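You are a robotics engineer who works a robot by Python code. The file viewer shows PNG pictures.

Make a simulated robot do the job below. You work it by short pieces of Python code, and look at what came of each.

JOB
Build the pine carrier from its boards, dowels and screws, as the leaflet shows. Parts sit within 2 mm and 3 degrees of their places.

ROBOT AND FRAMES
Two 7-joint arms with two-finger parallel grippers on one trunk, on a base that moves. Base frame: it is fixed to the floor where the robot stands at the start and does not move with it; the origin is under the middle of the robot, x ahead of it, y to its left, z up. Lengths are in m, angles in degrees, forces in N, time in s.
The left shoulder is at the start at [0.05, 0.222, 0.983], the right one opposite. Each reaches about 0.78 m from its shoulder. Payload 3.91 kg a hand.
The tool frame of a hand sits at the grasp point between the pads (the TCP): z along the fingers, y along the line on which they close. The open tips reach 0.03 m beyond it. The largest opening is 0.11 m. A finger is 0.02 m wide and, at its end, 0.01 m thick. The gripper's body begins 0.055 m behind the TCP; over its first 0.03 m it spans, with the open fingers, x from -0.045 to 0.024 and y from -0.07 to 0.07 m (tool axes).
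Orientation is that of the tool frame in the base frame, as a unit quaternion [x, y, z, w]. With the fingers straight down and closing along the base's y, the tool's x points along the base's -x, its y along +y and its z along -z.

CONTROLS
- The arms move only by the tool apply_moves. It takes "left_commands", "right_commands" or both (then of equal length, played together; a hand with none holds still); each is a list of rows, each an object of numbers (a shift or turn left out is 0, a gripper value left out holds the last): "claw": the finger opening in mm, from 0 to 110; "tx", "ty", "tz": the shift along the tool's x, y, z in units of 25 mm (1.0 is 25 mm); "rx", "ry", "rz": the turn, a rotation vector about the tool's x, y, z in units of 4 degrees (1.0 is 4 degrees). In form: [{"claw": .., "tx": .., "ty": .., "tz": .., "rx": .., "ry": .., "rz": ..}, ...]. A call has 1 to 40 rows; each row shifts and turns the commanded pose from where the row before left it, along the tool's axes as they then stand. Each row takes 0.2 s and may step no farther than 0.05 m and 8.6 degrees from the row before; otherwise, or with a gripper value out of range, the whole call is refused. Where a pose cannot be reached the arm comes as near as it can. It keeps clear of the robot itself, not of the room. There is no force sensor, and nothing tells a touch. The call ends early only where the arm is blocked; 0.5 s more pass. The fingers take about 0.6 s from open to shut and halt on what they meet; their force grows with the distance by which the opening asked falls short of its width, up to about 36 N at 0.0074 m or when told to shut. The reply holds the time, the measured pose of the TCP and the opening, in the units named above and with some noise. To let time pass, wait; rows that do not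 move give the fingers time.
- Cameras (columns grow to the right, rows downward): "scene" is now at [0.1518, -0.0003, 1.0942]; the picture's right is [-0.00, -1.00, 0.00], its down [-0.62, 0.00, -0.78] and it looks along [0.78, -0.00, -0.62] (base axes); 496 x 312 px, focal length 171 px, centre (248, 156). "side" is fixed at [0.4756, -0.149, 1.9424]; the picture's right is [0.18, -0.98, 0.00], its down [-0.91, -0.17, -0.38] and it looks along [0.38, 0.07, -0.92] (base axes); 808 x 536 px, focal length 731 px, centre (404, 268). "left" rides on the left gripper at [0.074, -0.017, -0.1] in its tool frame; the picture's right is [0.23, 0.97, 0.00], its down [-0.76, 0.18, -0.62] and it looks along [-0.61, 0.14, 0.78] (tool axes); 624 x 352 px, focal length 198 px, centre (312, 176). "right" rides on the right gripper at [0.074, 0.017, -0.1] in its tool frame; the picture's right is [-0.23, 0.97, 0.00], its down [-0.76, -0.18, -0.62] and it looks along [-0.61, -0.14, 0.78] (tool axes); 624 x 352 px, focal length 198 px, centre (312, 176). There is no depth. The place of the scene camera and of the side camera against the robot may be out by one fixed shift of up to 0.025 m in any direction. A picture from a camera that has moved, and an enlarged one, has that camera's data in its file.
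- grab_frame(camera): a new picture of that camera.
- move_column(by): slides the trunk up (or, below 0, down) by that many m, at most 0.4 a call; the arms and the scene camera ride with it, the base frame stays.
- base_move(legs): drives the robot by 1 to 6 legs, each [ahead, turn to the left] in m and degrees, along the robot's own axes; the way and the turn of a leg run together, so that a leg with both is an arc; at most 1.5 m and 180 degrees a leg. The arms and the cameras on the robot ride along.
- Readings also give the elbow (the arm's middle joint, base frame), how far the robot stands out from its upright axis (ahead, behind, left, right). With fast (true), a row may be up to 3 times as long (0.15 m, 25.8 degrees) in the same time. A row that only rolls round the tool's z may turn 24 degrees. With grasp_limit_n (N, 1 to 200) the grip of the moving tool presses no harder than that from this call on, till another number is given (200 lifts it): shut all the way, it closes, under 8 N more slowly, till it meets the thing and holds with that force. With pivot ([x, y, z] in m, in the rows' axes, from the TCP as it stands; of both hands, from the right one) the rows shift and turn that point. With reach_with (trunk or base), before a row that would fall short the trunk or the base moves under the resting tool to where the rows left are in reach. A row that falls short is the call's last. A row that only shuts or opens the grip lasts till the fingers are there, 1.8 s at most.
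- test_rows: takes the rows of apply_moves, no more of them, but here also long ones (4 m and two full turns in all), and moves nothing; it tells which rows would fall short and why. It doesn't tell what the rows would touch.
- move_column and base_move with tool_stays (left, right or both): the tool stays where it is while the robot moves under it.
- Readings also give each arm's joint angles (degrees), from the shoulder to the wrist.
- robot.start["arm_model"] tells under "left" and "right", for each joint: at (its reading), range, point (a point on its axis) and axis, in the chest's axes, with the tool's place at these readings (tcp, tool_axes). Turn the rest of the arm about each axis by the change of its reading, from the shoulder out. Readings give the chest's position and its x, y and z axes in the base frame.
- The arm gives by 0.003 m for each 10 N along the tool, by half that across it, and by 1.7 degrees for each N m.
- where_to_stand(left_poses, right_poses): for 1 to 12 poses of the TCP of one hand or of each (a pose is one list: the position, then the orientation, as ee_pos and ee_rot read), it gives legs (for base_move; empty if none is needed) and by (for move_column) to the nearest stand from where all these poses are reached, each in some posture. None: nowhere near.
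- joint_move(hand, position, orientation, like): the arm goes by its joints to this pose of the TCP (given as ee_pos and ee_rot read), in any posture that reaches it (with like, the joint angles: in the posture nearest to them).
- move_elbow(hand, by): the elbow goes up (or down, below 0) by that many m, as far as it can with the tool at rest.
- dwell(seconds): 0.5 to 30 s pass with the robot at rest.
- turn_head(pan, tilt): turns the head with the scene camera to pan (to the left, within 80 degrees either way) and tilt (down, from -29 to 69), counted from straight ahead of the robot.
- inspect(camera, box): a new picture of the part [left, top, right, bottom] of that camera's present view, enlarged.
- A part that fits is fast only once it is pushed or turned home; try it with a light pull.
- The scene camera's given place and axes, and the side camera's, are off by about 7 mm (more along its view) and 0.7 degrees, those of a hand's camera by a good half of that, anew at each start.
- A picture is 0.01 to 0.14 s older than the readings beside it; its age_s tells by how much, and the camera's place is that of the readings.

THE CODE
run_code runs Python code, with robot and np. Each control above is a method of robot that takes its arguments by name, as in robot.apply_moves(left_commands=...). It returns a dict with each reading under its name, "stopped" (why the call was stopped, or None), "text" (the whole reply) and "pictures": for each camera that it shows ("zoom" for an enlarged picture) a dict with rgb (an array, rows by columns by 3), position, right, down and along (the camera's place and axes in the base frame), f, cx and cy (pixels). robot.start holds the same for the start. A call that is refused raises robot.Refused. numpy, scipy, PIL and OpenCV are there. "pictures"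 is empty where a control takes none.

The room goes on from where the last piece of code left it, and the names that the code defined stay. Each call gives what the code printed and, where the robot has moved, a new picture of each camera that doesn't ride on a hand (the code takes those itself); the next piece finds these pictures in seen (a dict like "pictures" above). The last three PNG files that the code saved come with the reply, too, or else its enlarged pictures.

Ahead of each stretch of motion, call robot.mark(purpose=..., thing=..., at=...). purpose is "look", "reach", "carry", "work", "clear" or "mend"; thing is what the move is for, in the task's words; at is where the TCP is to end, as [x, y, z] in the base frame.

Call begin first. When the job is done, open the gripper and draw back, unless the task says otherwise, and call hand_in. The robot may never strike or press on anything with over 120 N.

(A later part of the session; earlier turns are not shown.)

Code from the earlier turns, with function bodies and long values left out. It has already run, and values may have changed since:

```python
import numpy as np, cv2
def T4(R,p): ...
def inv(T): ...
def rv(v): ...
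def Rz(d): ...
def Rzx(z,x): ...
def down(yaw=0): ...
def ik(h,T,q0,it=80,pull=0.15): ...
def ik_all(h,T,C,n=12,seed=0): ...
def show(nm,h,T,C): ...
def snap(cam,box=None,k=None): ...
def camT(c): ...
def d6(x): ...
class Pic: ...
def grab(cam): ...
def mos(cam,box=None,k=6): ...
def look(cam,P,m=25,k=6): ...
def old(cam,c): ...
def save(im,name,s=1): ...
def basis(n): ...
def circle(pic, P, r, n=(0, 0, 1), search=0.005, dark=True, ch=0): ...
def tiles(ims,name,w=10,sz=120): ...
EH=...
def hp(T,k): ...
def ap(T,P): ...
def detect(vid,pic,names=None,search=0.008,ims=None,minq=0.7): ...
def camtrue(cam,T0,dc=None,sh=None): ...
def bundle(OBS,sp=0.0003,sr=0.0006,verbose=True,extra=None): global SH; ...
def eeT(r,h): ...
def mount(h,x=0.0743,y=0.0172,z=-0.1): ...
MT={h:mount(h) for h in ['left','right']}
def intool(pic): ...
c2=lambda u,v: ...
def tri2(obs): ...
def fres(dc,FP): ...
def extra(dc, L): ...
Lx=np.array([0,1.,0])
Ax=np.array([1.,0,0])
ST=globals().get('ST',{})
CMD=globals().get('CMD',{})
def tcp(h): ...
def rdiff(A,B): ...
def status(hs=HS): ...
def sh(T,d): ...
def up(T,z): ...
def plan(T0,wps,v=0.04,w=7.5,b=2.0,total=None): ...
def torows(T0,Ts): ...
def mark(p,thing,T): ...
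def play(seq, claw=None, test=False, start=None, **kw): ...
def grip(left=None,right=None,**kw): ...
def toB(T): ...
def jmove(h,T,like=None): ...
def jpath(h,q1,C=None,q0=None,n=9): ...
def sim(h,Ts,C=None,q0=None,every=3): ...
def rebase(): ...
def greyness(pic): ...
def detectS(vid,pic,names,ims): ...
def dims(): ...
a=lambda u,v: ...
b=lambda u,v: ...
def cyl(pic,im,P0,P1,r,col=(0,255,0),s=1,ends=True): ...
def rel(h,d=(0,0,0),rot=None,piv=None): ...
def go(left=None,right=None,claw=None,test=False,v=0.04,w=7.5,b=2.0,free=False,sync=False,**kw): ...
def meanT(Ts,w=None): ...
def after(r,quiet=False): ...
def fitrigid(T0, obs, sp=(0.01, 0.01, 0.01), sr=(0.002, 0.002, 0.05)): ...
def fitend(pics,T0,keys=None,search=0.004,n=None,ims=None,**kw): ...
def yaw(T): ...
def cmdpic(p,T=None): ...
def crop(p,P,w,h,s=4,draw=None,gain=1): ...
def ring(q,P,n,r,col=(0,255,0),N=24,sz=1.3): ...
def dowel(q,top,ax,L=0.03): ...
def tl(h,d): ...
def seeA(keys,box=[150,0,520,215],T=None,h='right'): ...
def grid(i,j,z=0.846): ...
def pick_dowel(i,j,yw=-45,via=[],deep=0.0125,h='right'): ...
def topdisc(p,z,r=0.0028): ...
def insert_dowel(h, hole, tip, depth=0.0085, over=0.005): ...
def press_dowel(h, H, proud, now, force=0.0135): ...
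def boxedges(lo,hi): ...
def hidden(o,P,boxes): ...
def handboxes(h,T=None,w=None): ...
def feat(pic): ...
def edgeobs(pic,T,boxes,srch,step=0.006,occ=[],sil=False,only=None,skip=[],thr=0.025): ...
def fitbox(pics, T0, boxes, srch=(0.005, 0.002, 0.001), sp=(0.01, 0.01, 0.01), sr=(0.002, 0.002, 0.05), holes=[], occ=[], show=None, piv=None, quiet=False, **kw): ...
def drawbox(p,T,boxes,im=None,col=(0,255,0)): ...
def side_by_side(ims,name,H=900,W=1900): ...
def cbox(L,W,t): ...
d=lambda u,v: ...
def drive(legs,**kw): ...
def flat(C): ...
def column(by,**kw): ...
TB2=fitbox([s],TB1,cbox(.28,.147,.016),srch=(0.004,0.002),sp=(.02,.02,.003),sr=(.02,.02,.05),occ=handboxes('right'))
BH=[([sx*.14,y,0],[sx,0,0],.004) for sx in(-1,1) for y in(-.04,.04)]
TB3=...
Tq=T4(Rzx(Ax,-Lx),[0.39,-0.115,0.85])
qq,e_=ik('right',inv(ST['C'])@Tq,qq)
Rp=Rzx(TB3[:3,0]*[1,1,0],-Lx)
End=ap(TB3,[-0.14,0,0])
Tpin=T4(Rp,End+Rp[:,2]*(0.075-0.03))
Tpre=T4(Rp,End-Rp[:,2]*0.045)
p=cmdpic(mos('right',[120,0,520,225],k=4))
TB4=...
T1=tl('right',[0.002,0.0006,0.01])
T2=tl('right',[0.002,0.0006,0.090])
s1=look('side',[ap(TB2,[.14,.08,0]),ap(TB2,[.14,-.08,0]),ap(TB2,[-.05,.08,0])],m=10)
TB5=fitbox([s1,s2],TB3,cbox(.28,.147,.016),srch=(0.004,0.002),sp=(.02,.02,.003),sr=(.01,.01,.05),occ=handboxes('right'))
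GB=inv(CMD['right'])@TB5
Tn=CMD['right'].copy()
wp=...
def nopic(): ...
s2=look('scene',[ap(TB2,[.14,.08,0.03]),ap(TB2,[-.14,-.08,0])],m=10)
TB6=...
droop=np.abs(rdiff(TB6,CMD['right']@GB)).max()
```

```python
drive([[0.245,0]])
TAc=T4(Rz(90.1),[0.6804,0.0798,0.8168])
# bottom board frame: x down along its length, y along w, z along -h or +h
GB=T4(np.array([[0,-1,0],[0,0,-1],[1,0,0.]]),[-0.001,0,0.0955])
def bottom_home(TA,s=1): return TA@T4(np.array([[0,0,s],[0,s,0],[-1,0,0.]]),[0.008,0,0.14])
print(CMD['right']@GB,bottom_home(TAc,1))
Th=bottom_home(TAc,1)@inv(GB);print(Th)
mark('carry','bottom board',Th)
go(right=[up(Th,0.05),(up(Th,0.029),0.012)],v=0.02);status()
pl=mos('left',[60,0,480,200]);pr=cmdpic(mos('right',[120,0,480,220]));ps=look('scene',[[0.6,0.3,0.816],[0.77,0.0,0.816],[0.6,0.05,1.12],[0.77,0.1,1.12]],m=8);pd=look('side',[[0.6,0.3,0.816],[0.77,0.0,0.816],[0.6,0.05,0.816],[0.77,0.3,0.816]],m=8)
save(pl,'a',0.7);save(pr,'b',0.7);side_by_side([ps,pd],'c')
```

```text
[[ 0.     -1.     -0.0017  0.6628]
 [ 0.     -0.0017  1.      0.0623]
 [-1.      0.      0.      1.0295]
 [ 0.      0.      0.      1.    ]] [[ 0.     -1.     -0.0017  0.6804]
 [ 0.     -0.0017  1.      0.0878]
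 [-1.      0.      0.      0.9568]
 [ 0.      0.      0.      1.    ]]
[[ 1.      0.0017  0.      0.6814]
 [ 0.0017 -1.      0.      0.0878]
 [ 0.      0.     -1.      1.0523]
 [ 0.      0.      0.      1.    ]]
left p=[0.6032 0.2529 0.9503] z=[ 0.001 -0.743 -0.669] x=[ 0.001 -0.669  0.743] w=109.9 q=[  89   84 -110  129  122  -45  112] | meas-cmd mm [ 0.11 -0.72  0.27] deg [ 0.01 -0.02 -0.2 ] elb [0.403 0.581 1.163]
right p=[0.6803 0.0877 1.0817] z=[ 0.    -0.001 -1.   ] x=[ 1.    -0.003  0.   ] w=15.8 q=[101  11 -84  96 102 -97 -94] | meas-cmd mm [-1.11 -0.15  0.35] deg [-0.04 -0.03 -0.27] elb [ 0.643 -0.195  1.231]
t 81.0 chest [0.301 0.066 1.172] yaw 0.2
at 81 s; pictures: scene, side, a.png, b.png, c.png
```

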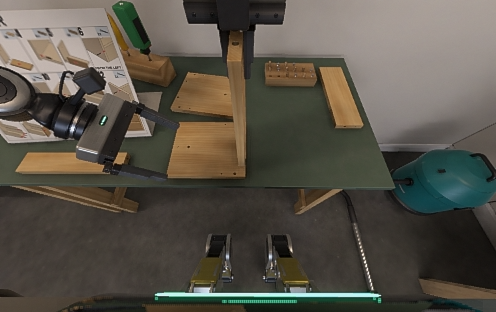

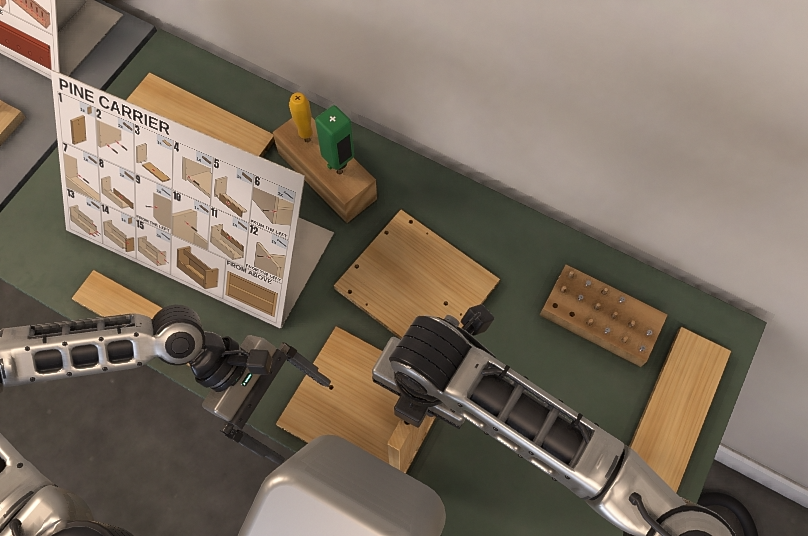

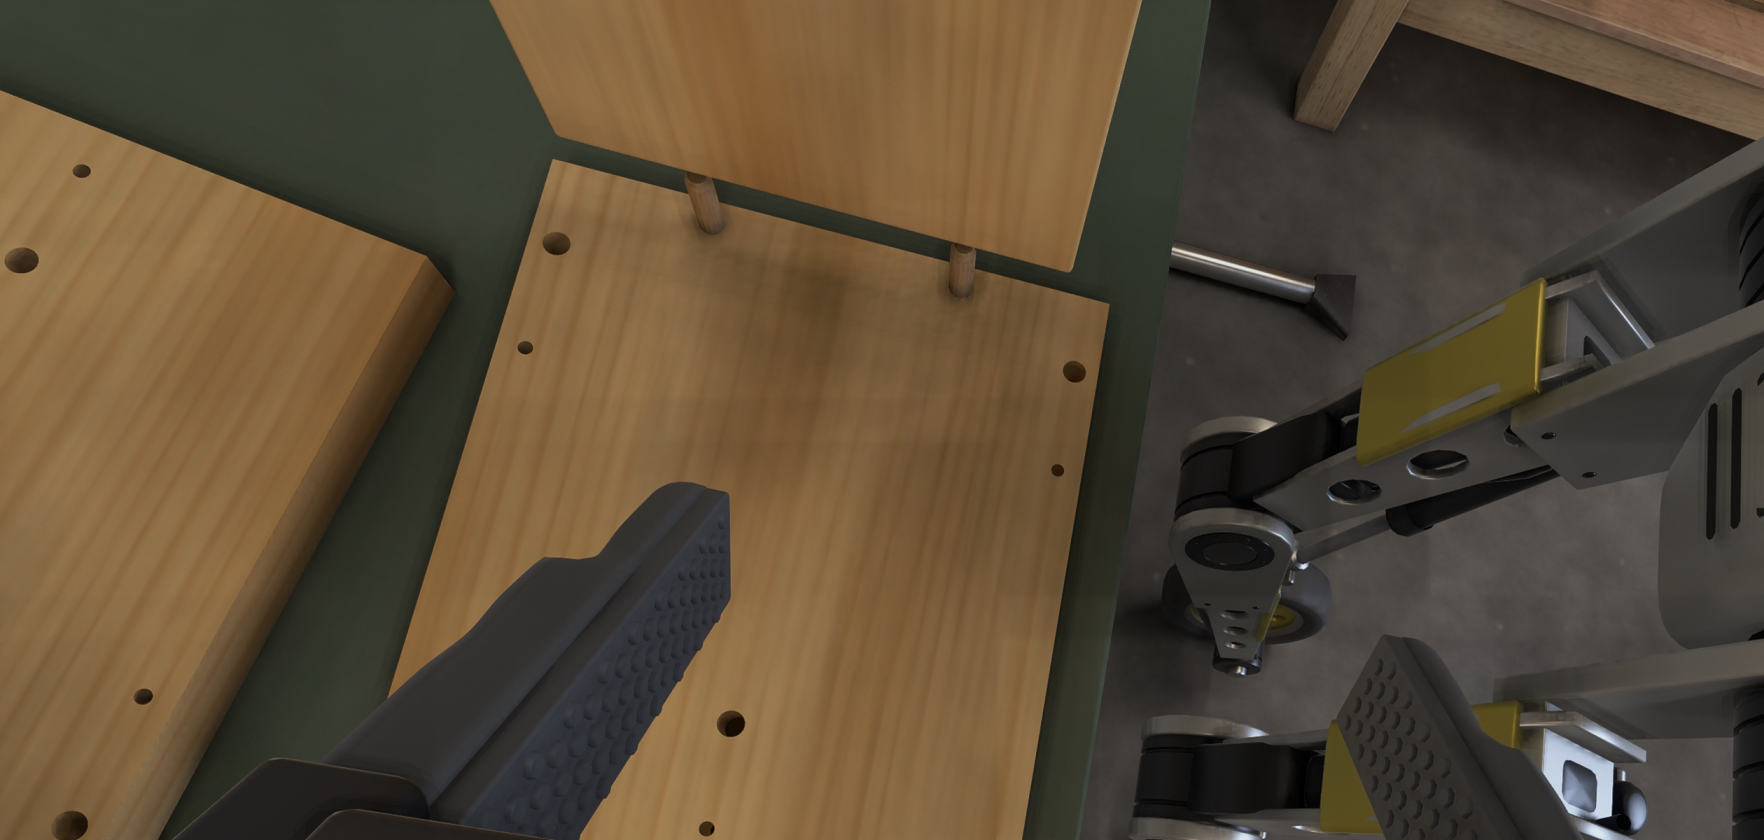

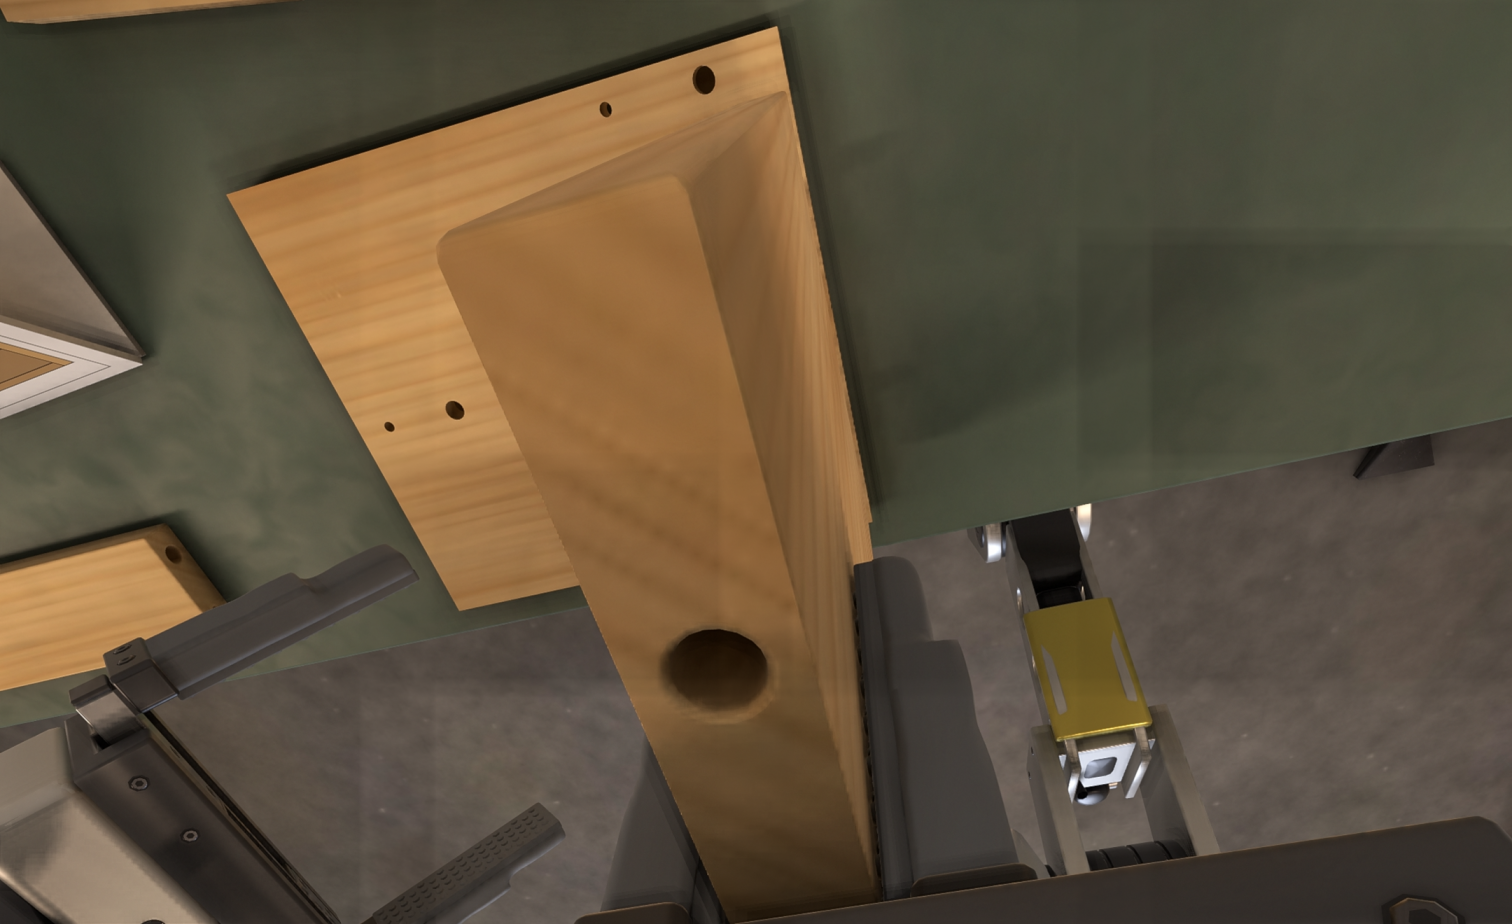

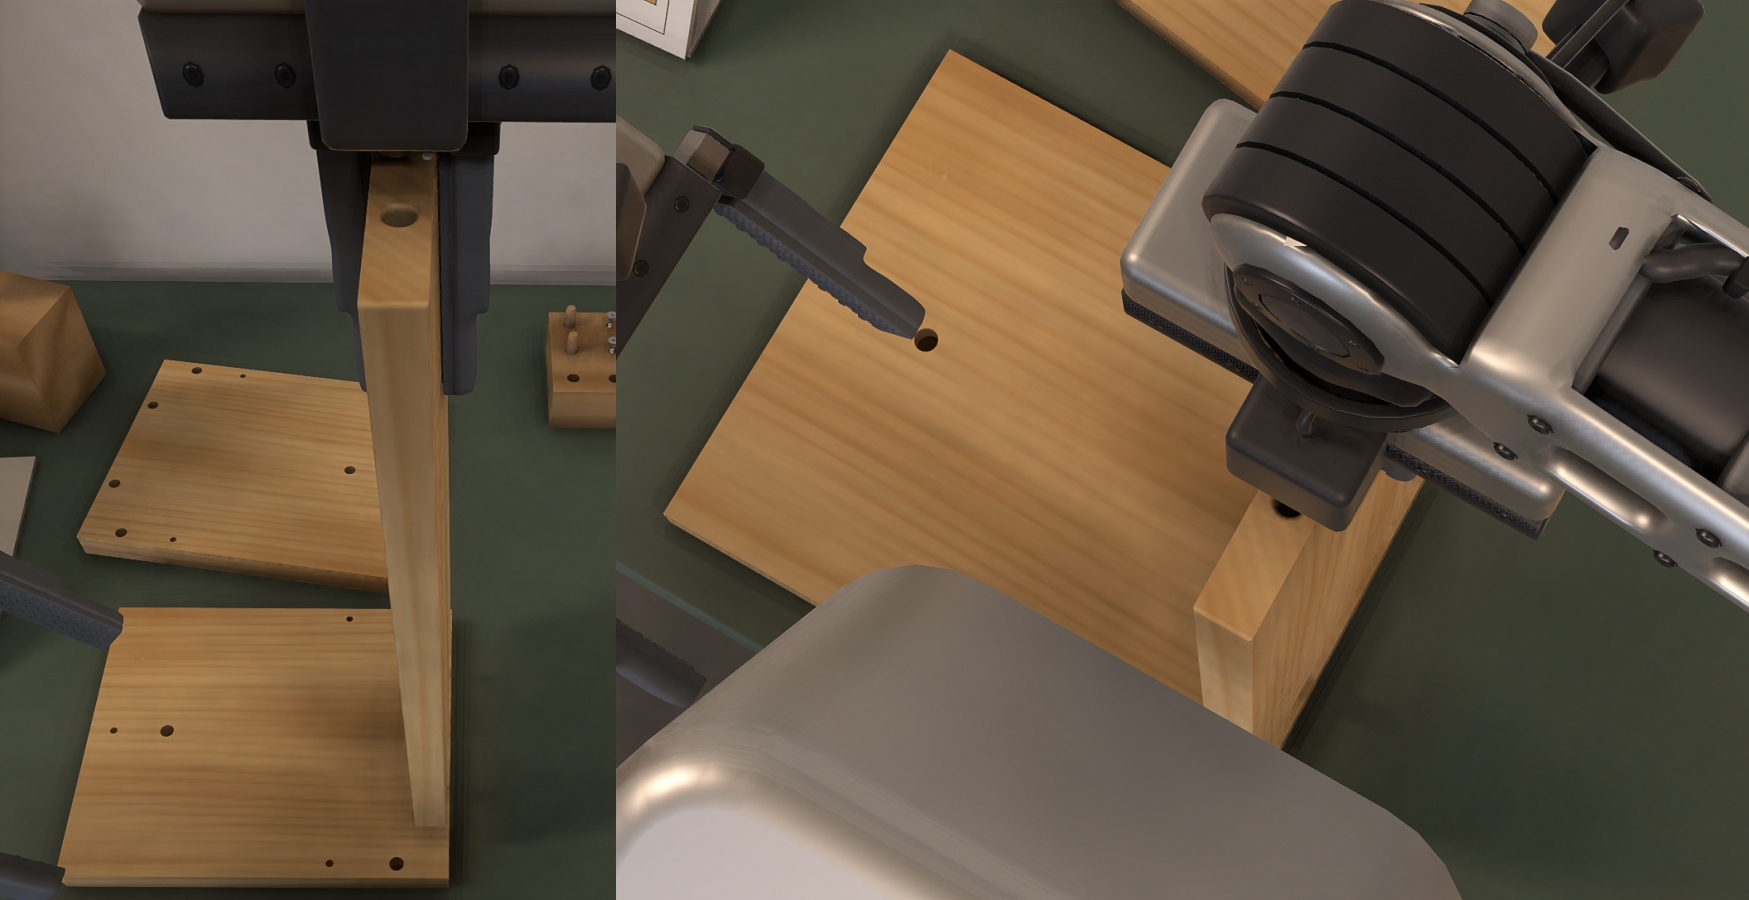

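```python
lib=r'''
EBOX=[([0,-.09,-.016],[.21,.09,0])]
def EHOLES(keys=None,outer=False): return [([EH[k][0],EH[k][1],0],[0,0,1],EH[k][2]) for k in (keys or EH)]
def register(pics,Tref,boxes,holes,occ=[],srch=(0.004,0.002,0.001),sp=(.004,.004,.004),sr=(.002,.002,.004),**kw):
    out=[]
    for p in pics:
        p.fix=None;T=fitbox([p],Tref,boxes,holes=holes,occ=occ,srch=srch,sp=sp,sr=sr,**kw);p.fix=Tref@inv(T)@p.T;out.append(T)
    return out
def report(Tis,Twant,pt):
    d=(ap(Tis,pt)-ap(Twant,pt))*1e3;print('off at point mm',d.round(2),'rot deg',rdiff(Tis,Twant).round(2));return d
'''
open('lib10.py','w').write(lib);exec(lib)
BB=cbox(.28,.147,.016);Tb=CMD['right']@GB
occ=handboxes('right',CMD['right'])+handboxes('left')
Ts=register([pl,pr,ps],TAc,EBOX,EHOLES(['s+','s-','ss+','ss-','hd','hs']),occ=occ+[(Tb,np.array(BB[0][0])-.002,np.array(BB[0][1])+.002)],sil=True)
Tb=fitbox([pl,pr,ps],Tb,BB,holes=BH,occ=occ,srch=(0.003,0.0015,0.001),sp=(.003,.003,.003),sr=(.01,.01,.01),piv=[.14,0,0],show='a')
report(Tb,bottom_home(TAc),[.14,0,0]);
```

```text
box p [0.6809 0.082  0.8168] shift mm [0.51 2.17 0.01] rot [ 0.06 -0.05  0.02] sd [0.04 0.05 0.09] [0.06 0.04 0.02] holes 5
    0y-z+:0.03(25) 0y+z+:0.04(30) 0x-z+:0.02(28)
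box p [0.6821 0.0788 0.8161] shift mm [ 1.69 -1.04 -0.73] rot [ 0.01 -0.01  0.21] sd [0.05 0.05 0.36] [0.09 0.09 0.02] holes 4
    0y-z+:0.08(35) 0y+z+:0.07(8) 0x-z-:-0.08(23) 0x+z+:0.02(30) 0x-y-:-0.10(2) 0x-y+:-0.01(2)
box p [0.6802 0.0801 0.8166] shift mm [-0.25  0.32 -0.16] rot [-0.01 -0.   -0.  ] sd [0.21 0.11 0.43] [0.08 0.08 0.04] holes 5
    0y-z+:0.04(29) 0y+z-:0.02(35) 0x-z-:-0.01(5) 0x+z+:0.02(23)
box p [0.6801 0.0881 0.9857] shift mm [-0.08 -0.47 -0.12] rot [-0.33 -0.07 -0.06] sd [0.06 0.06 0.06] [0.01 0.01 0.03] holes 1
    0y-z+:0.02(6) 0y+z+:0.05(13) 0x+z+:0.04(24) 1y-z-:0.70(35) 1y-z+:-0.03(24) 1y+z-:0.39(1) 1x-z-:0.10(7) 1x-z+:0.05(7) 1x+z-:0.28(24) 1x-y-:0.67(1) 1x+y-:-0.18(2) 2y-z-:-0.51(22) 2y+z-:-0.31(38) 2y+z+:0.26(46) 2x-z-:0.02(7) 2x-z+:-0.09(7) 2x+z-:0.15(24) 2x-y+:0.48(2) 2x+y+:-0.85(2)
off at point mm [-0.08 -0.47 28.88] rot deg [-0.33 -0.07 -0.06]
at 81 s; pictures: a.png
```

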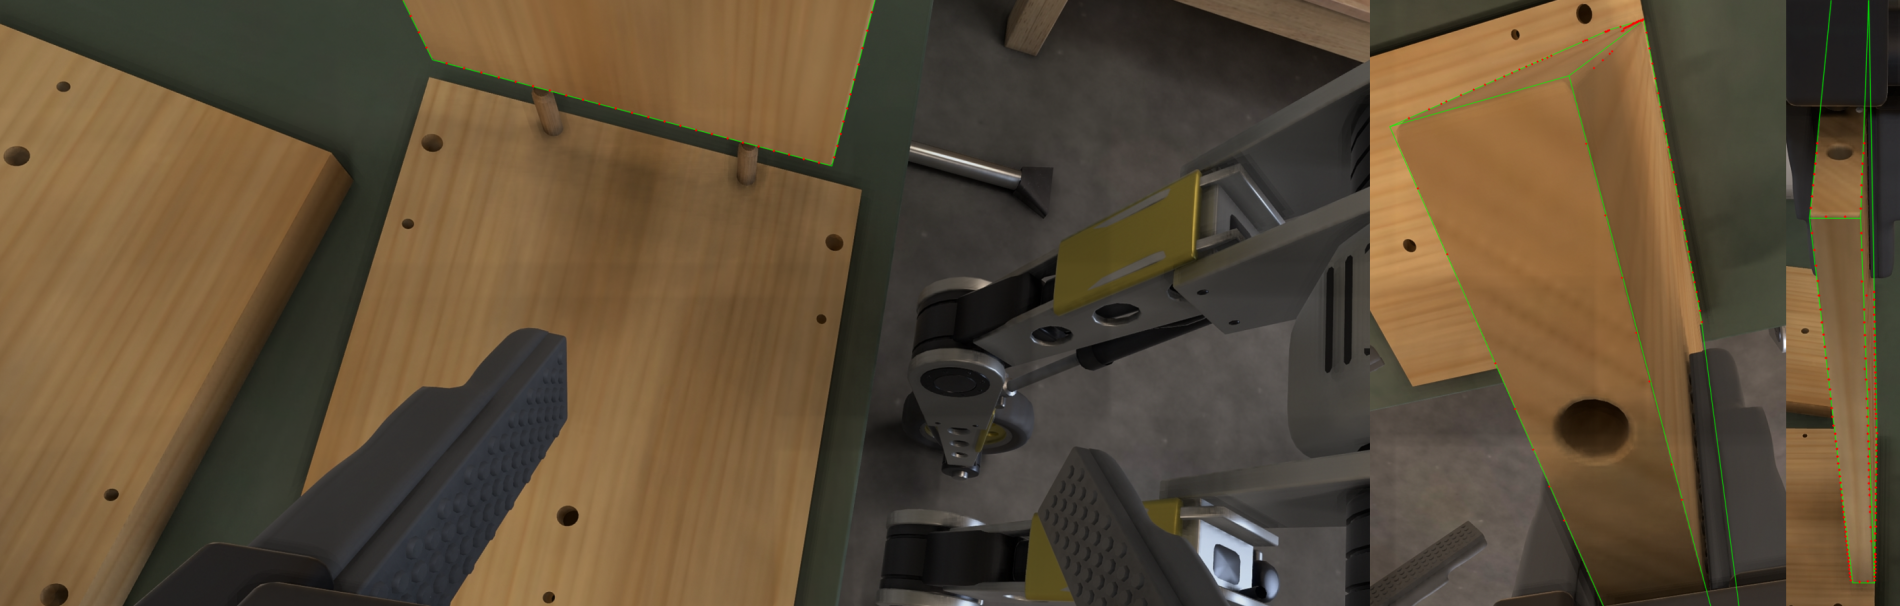

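```python
def correct(h,Tis,Twant):
    return Twant@inv(Tis)@CMD[h]
Th=correct('right',Tb,bottom_home(TAc));GB=inv(Th)@bottom_home(TAc);print(Th)
mark('work','bottom board',Th)
go(right=[(up(Th,0.023),0.004),(up(Th,0.004),0.005)],b=1.5);status(['right'])
def see_bottom(Tb,show='a'):
    pl=mos('left',[130,0,380,200]);ps=look('scene',[[0.6,0.3,0.816],[0.77,0.05,0.816],[0.6,0.05,1.12],[0.77,0.1,1.12]],m=8)
    occ=handboxes('right')+handboxes('left')
    register([pl,ps],TAc,EBOX,EHOLES(['s+','s-','ss+','ss-','hd','hs']),occ=occ+[(Tb,np.array(BB[0][0])-.004,np.array(BB[0][1])+.004)],sil=True,skip=['x-'],quiet=True)
    Tb=fitbox([pl,ps],Tb,BB,holes=BH,occ=occ,srch=(0.006,0.003,0.001),sp=(.001,.001,.01),sr=(.01,.01,.003),piv=[.14,0,0])
    report(Tb,bottom_home(TAc),[.14,0,0]);side_by_side([pl.rgb[:600],ps],show,H=700);return Tb
Tb=see_bottom(up(bottom_home(TAc),0.010))
```

```text
[[ 1.      0.0028 -0.0012  0.6818]
 [ 0.0028 -1.      0.0058  0.0869]
 [-0.0012 -0.0058 -1.      1.0524]
 [ 0.      0.      0.      1.    ]]
right p=[0.6811 0.087  1.0648] z=[ 0.003  0.    -1.   ] x=[ 1.    -0.001  0.003] w=15.8 q=[ 99  12 -85  97 100 -96 -94] | meas-cmd mm [-0.68  0.13  8.41] deg [-0.31 -0.22 -0.23] elb [ 0.643 -0.195  1.222]
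t 82.6 chest [0.301 0.064 1.171] yaw 0.2
box p [0.6802 0.0876 0.9704] shift mm [-0.02 -0.3   3.62] rot [-0.06 -0.09 -0.02] sd [0.11 0.09 0.15] [0.03 0.09 0.06] holes 0
    0y-z+:-0.26(8) 0y+z+:-0.04(16) 0x+z+:-0.00(24) 1y-z-:-0.29(21) 1y+z-:-0.13(45) 1y+z+:0.01(46) 1x-z-:0.84(7) 1x-z+:-0.02(7) 1x+z-:0.11(24) 1x-y+:-0.55(2) 1x+y+:-0.59(2)
off at point mm [-0.02 -0.3  13.62] rot deg [-0.06 -0.09 -0.02]
at 83 s; pictures: scene, side, a.png
```

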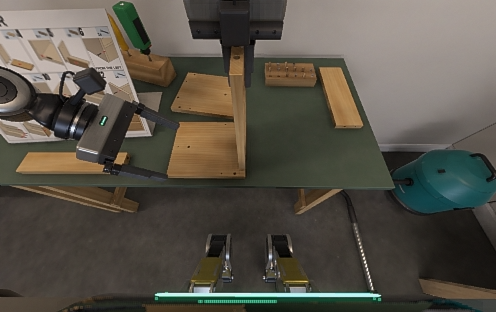

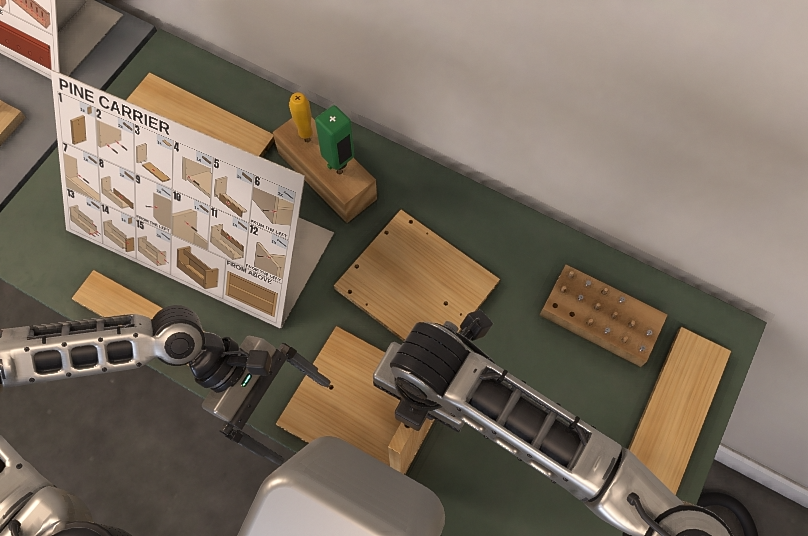

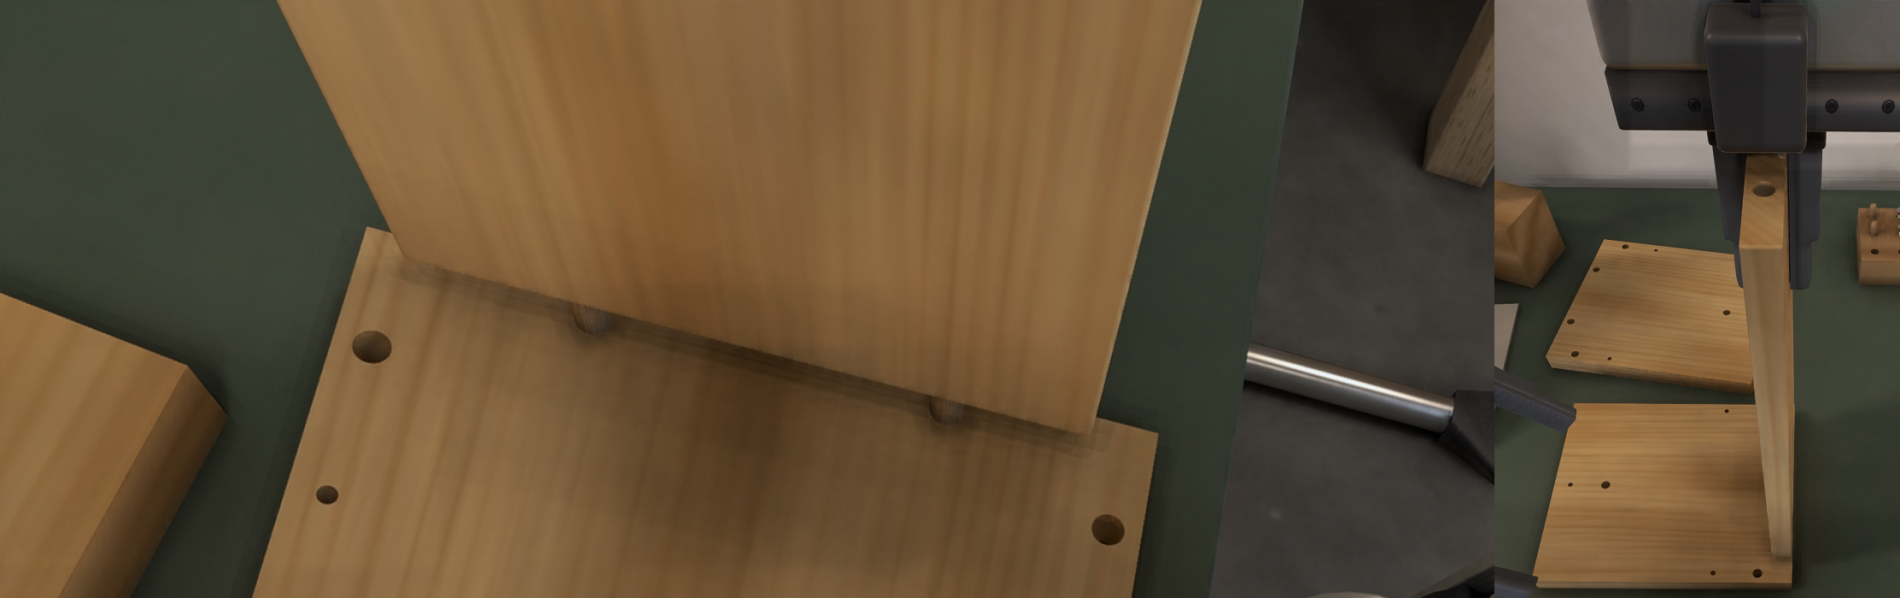

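```python
go(right=up(CMD['right'],-0.025),v=0.005,b=1.5);status(['right'])
Tb=see_bottom(up(bottom_home(TAc),0.004))
```

```text
right p=[0.6805 0.0865 1.0505] z=[ 0.011  0.002 -1.   ] x=[1.    0.    0.011] w=15.9 q=[ 99  12 -87  98  99 -94 -94] | meas-cmd mm [-1.21 -0.36 19.03] deg [-0.2  -0.7  -0.13] elb [ 0.644 -0.198  1.218]
t 84.2 chest [0.299 0.065 1.169] yaw 0.2
box p [0.6804 0.0876 0.965 ] shift mm [-0.07 -0.29  4.25] rot [-0.02  0.02 -0.04] sd [0.11 0.09 0.16] [0.03 0.09 0.06] holes 0
    0y-z+:-0.23(9) 0y+z+:-0.05(17) 0x+z+:-0.01(24) 1y-z-:-0.25(19) 1y+z-:0.11(42) 1y+z+:0.03(46) 1x-z-:1.19(4) 1x-z+:0.00(5) 1x+z-:0.04(24) 1x-y+:-0.68(2) 1x+y+:-0.18(2)
off at point mm [-0.07 -0.29  8.25] rot deg [-0.02  0.02 -0.04]
at 84 s; pictures: scene, side, a.png
```

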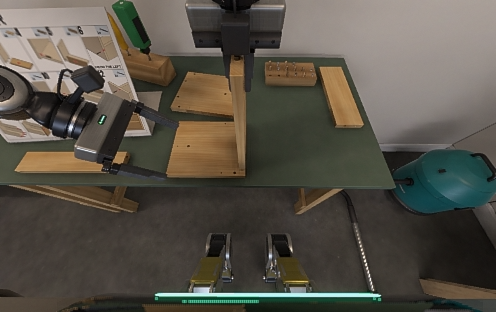

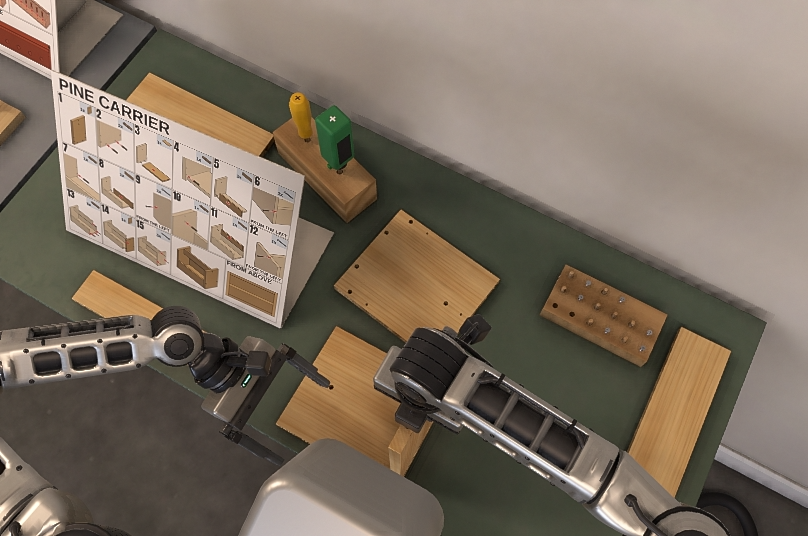

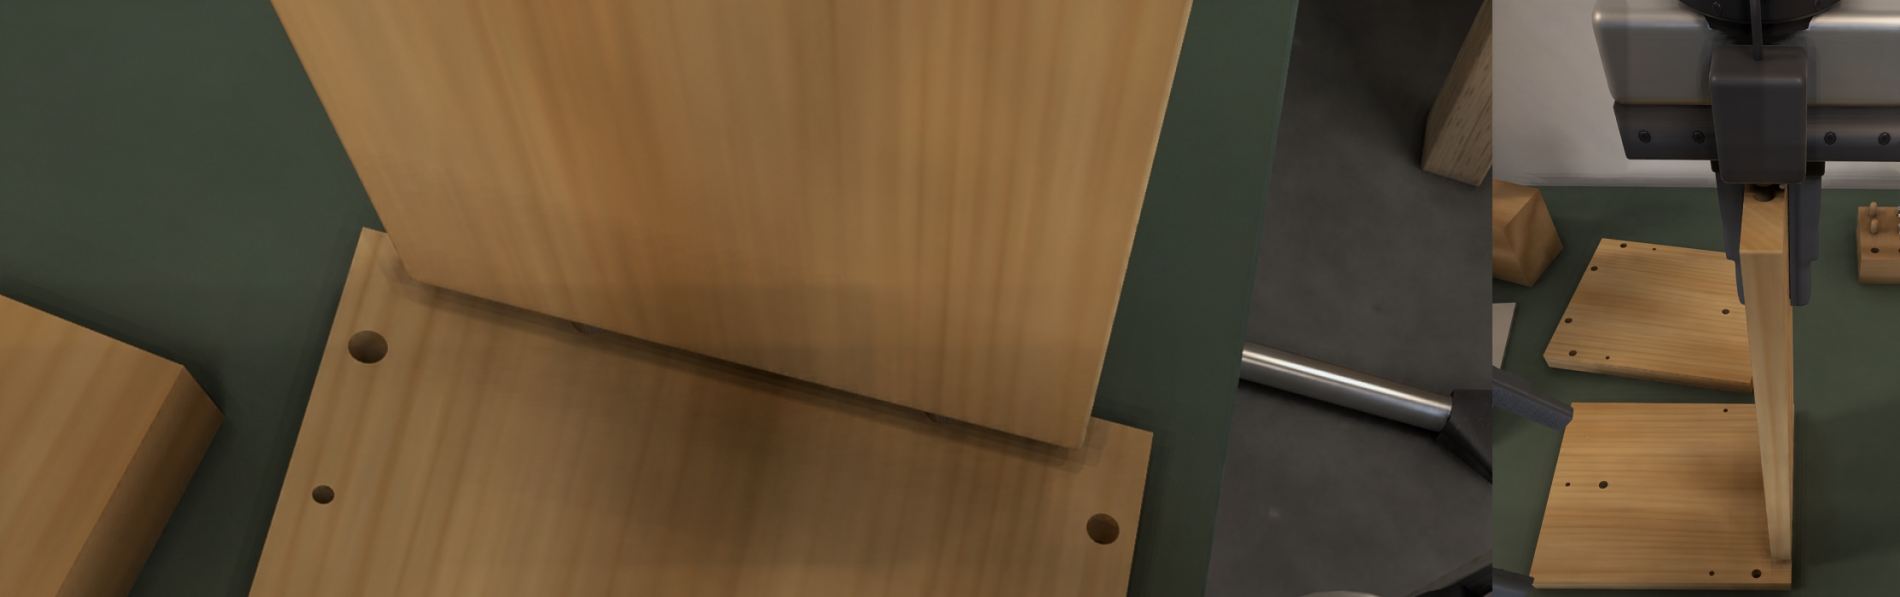

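```python
go(right=up(CMD['right'],-0.008),v=0.003,b=1.5);status(['right'])
Tb=see_bottom(up(bottom_home(TAc),0.005))
```

```text
right p=[0.6814 0.0874 1.0474] z=[ 0.011  0.002 -1.   ] x=[1.    0.001 0.011] w=15.8 q=[ 99  12 -87  98  99 -94 -94] | meas-cmd mm [-0.39  0.45 24.  ] deg [-0.23 -0.67 -0.13] elb [ 0.645 -0.198  1.216]
t 85.4 chest [0.299 0.065 1.17 ] yaw 0.2
box p [0.6804 0.0876 0.9637] shift mm [-0.09 -0.32  1.94] rot [-0.04  0.03 -0.05] sd [0.11 0.09 0.16] [0.03 0.09 0.06] holes 0
    0y-z+:-0.21(9) 0y+z+:-0.04(17) 0x+z+:-0.00(24) 1y-z-:-0.26(19) 1y+z-:0.07(44) 1y+z+:0.02(46) 1x-z-:1.09(5) 1x-z+:-0.02(6) 1x+z-:0.00(24) 1x-y+:-1.05(2) 1x+y+:-0.59(2)
off at point mm [-0.09 -0.32  6.94] rot deg [-0.04  0.03 -0.05]
at 85 s; pictures: scene, side, a.png
```

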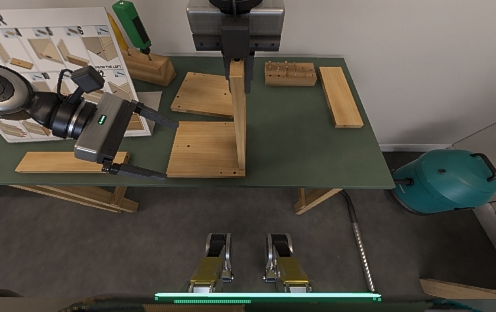

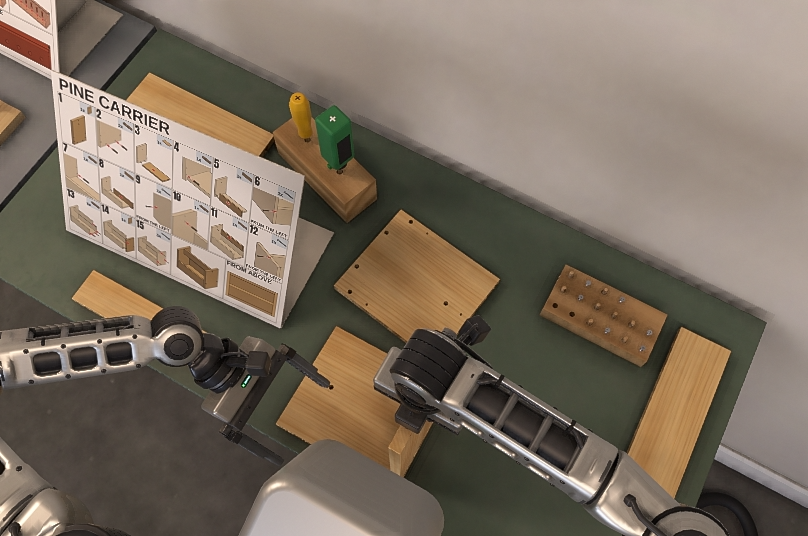

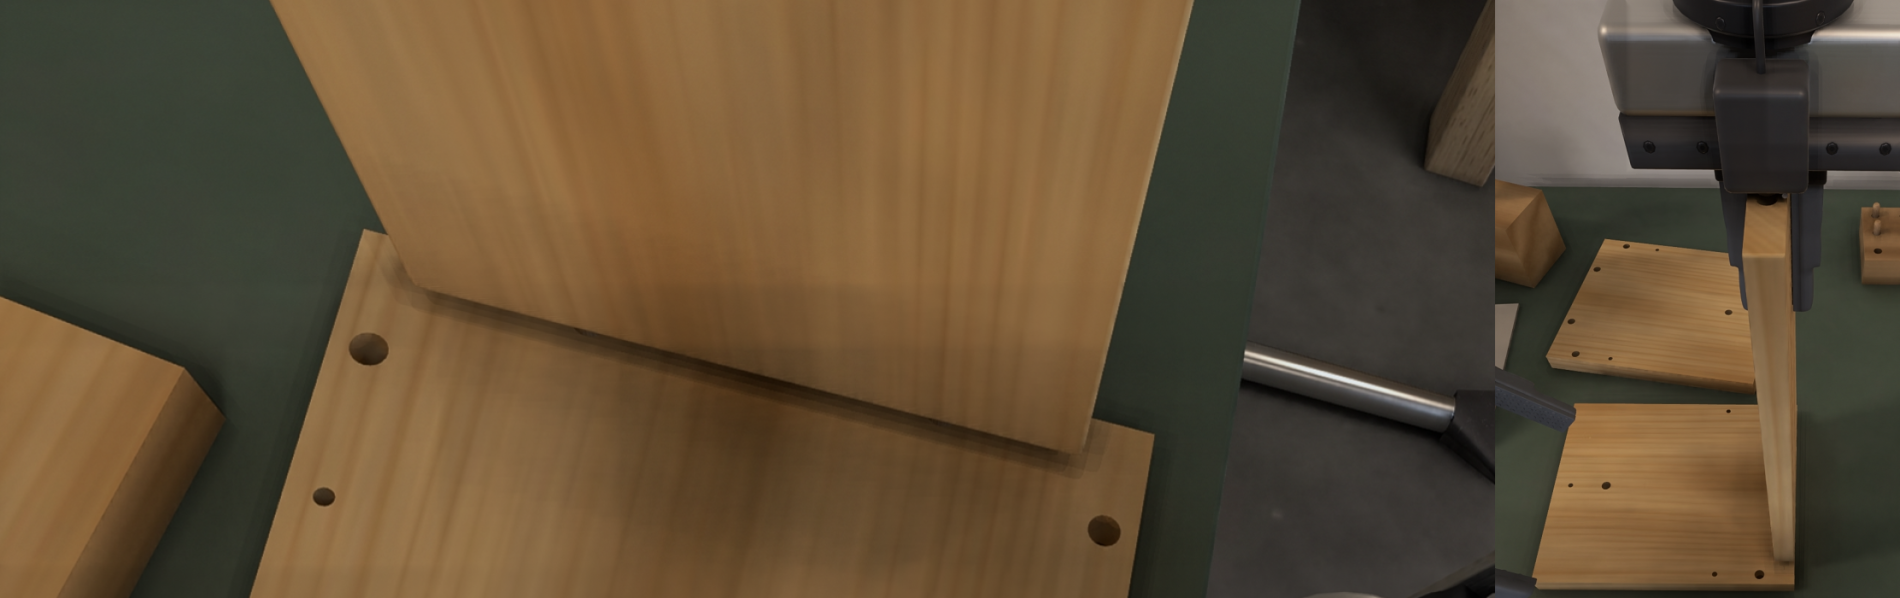

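```python
print(ST['chest axes'],ST['chest position'],ST['right_joint angles'])
pr2=cmdpic(mos('right',[120,0,480,220]))
Tbb=[(Tb,np.array(BB[0][0])-.002,np.array(BB[0][1])+.002)]
def handpose(pr,occ):
    pr.fix=None
    T=fitbox([pr],TAc,EBOX,holes=EHOLES(['s-','ss-','hd','hs']),occ=occ,srch=(0.02,0.008,0.002,0.001),sp=(.01,.01,.03),sr=(.02,.02,.01),sil=True)
    return TAc@inv(T)@pr.T0@inv(MT['right'])
C_=pr.T0@inv(MT['right']);Hp0=handpose(pr,handboxes('right',C_)+[(up(Tb,0.022),*Tbb[0][1:])]);print('free',(Hp0[:3,3]-C_[:3,3])*1e3,rdiff(Hp0,C_))
pr2.T0=up(pr2.T0,0.024)
Hp=handpose(pr2,handboxes('right')+Tbb);print('now',(Hp[:3,3]-CMD['right'][:3,3])*1e3,rdiff(Hp,CMD['right']))
print('board in hand',inv(Hp)@Tb)
save(pr2,'a',0.7)
save(look('scene',[[0.64,0.088,1.1]],m=20),'b',3)
```

```text
[[0.9477, -0.319, 0.003], [0.319, 0.9478, 0.0004], [-0.003, 0.0006, 1.0]] [0.3034, -0.0351, 1.1696] [98.7, 11.9, -86.8, 97.5, 98.7, -93.7, -93.6]
box p [0.6821 0.0787 0.8161] shift mm [ 1.69 -1.06 -0.68] rot [ 0.01 -0.04  0.21] sd [0.05 0.07 0.69] [0.18 0.15 0.03] holes 4
    0y-z+:0.08(35) 0y+z+:0.07(8) 0x-z-:-0.09(8) 0x+z+:0.02(30) 0x-y-:-0.11(2) 0x-y+:-0.10(1)
free [-1.4918  1.0859  0.6746] [-0.0054  0.0353 -0.2129]
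box p [0.6798 0.0796 0.8159] shift mm [-0.61 -0.17 -0.87] rot [0.25 0.57 0.07] sd [0.05 0.1  0.87] [0.22 0.14 0.03] holes 3
    0y-z+:0.06(35) 0y+z+:0.09(2) 0x-z-:-0.18(2) 0x+z+:0.02(30) 0x-y-:-0.13(2)
now [-1.6821  1.1933 24.8442] [-0.2536 -0.5691 -0.0678]
board in hand [[-0.0093 -1.      0.0007 -0.0004]
 [ 0.0021 -0.0007 -1.      0.0006]
 [ 1.     -0.0093  0.0021  0.0845]
 [ 0.      0.      0.      1.    ]]
at 85 s; pictures: a.png, b.png
```

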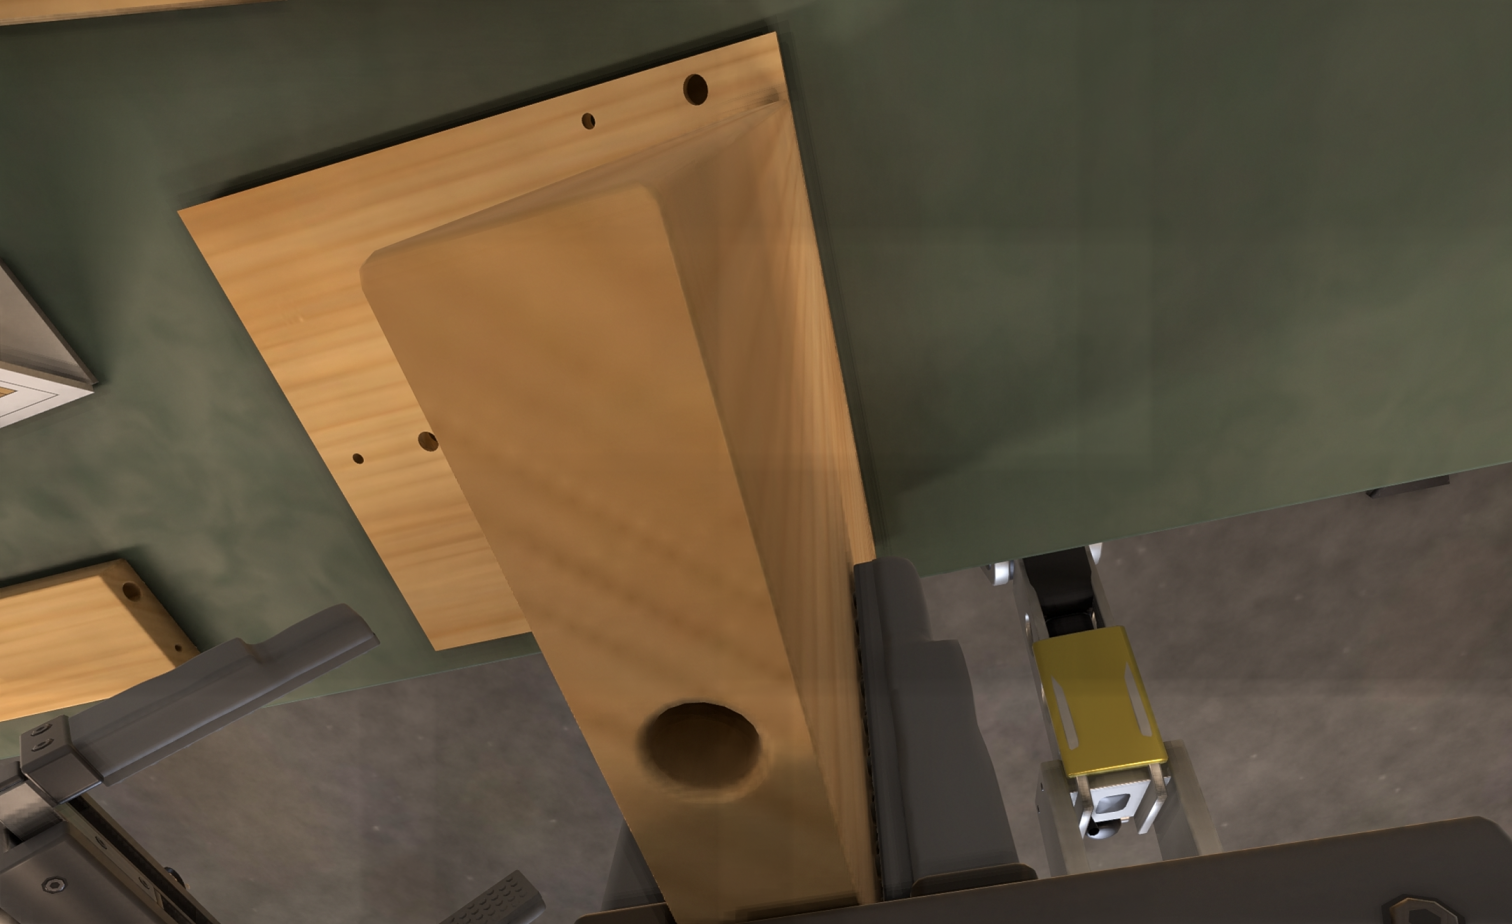

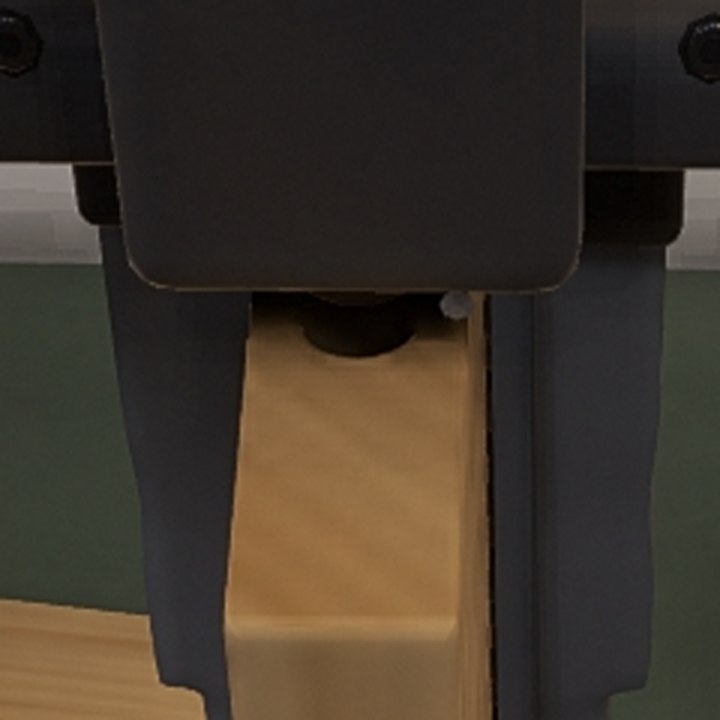

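```python
go(right=up(CMD['right'],-0.006),v=0.002,b=1.5);status(['right']);print(ST['chest axes'][0])
Tb=see_bottom(up(bottom_home(TAc),0.004))
```

```text
right p=[0.681  0.0865 1.0452] z=[ 0.013 -0.    -1.   ] x=[ 1.    -0.001  0.013] w=15.8 q=[ 98  12 -87  98  98 -94 -93] | meas-cmd mm [-0.8  -0.41 27.74] deg [-0.35 -0.81 -0.2 ] elb [ 0.645 -0.196  1.213]
t 86.7 chest [0.298 0.064 1.17 ] yaw 0.2
[0.9477, -0.319, 0.0033]
box p [0.6803 0.0877 0.9619] shift mm [-0.12 -0.35  1.11] rot [-0.08  0.03 -0.05] sd [0.11 0.09 0.16] [0.03 0.09 0.06] holes 0
    0y-z+:-0.17(10) 0y+z+:-0.05(17) 0x+z+:-0.01(24) 1y-z-:-0.30(18) 1y+z-:-0.11(44) 1y+z+:0.00(46) 1x-z-:0.36(6) 1x-z+:-0.07(6) 1x+z-:-0.03(24) 1x-y+:-1.15(2) 1x+y+:-0.62(2)
off at point mm [-0.12 -0.35  5.11] rot deg [-0.08  0.03 -0.05]
at 87 s; pictures: scene, side, a.png
```

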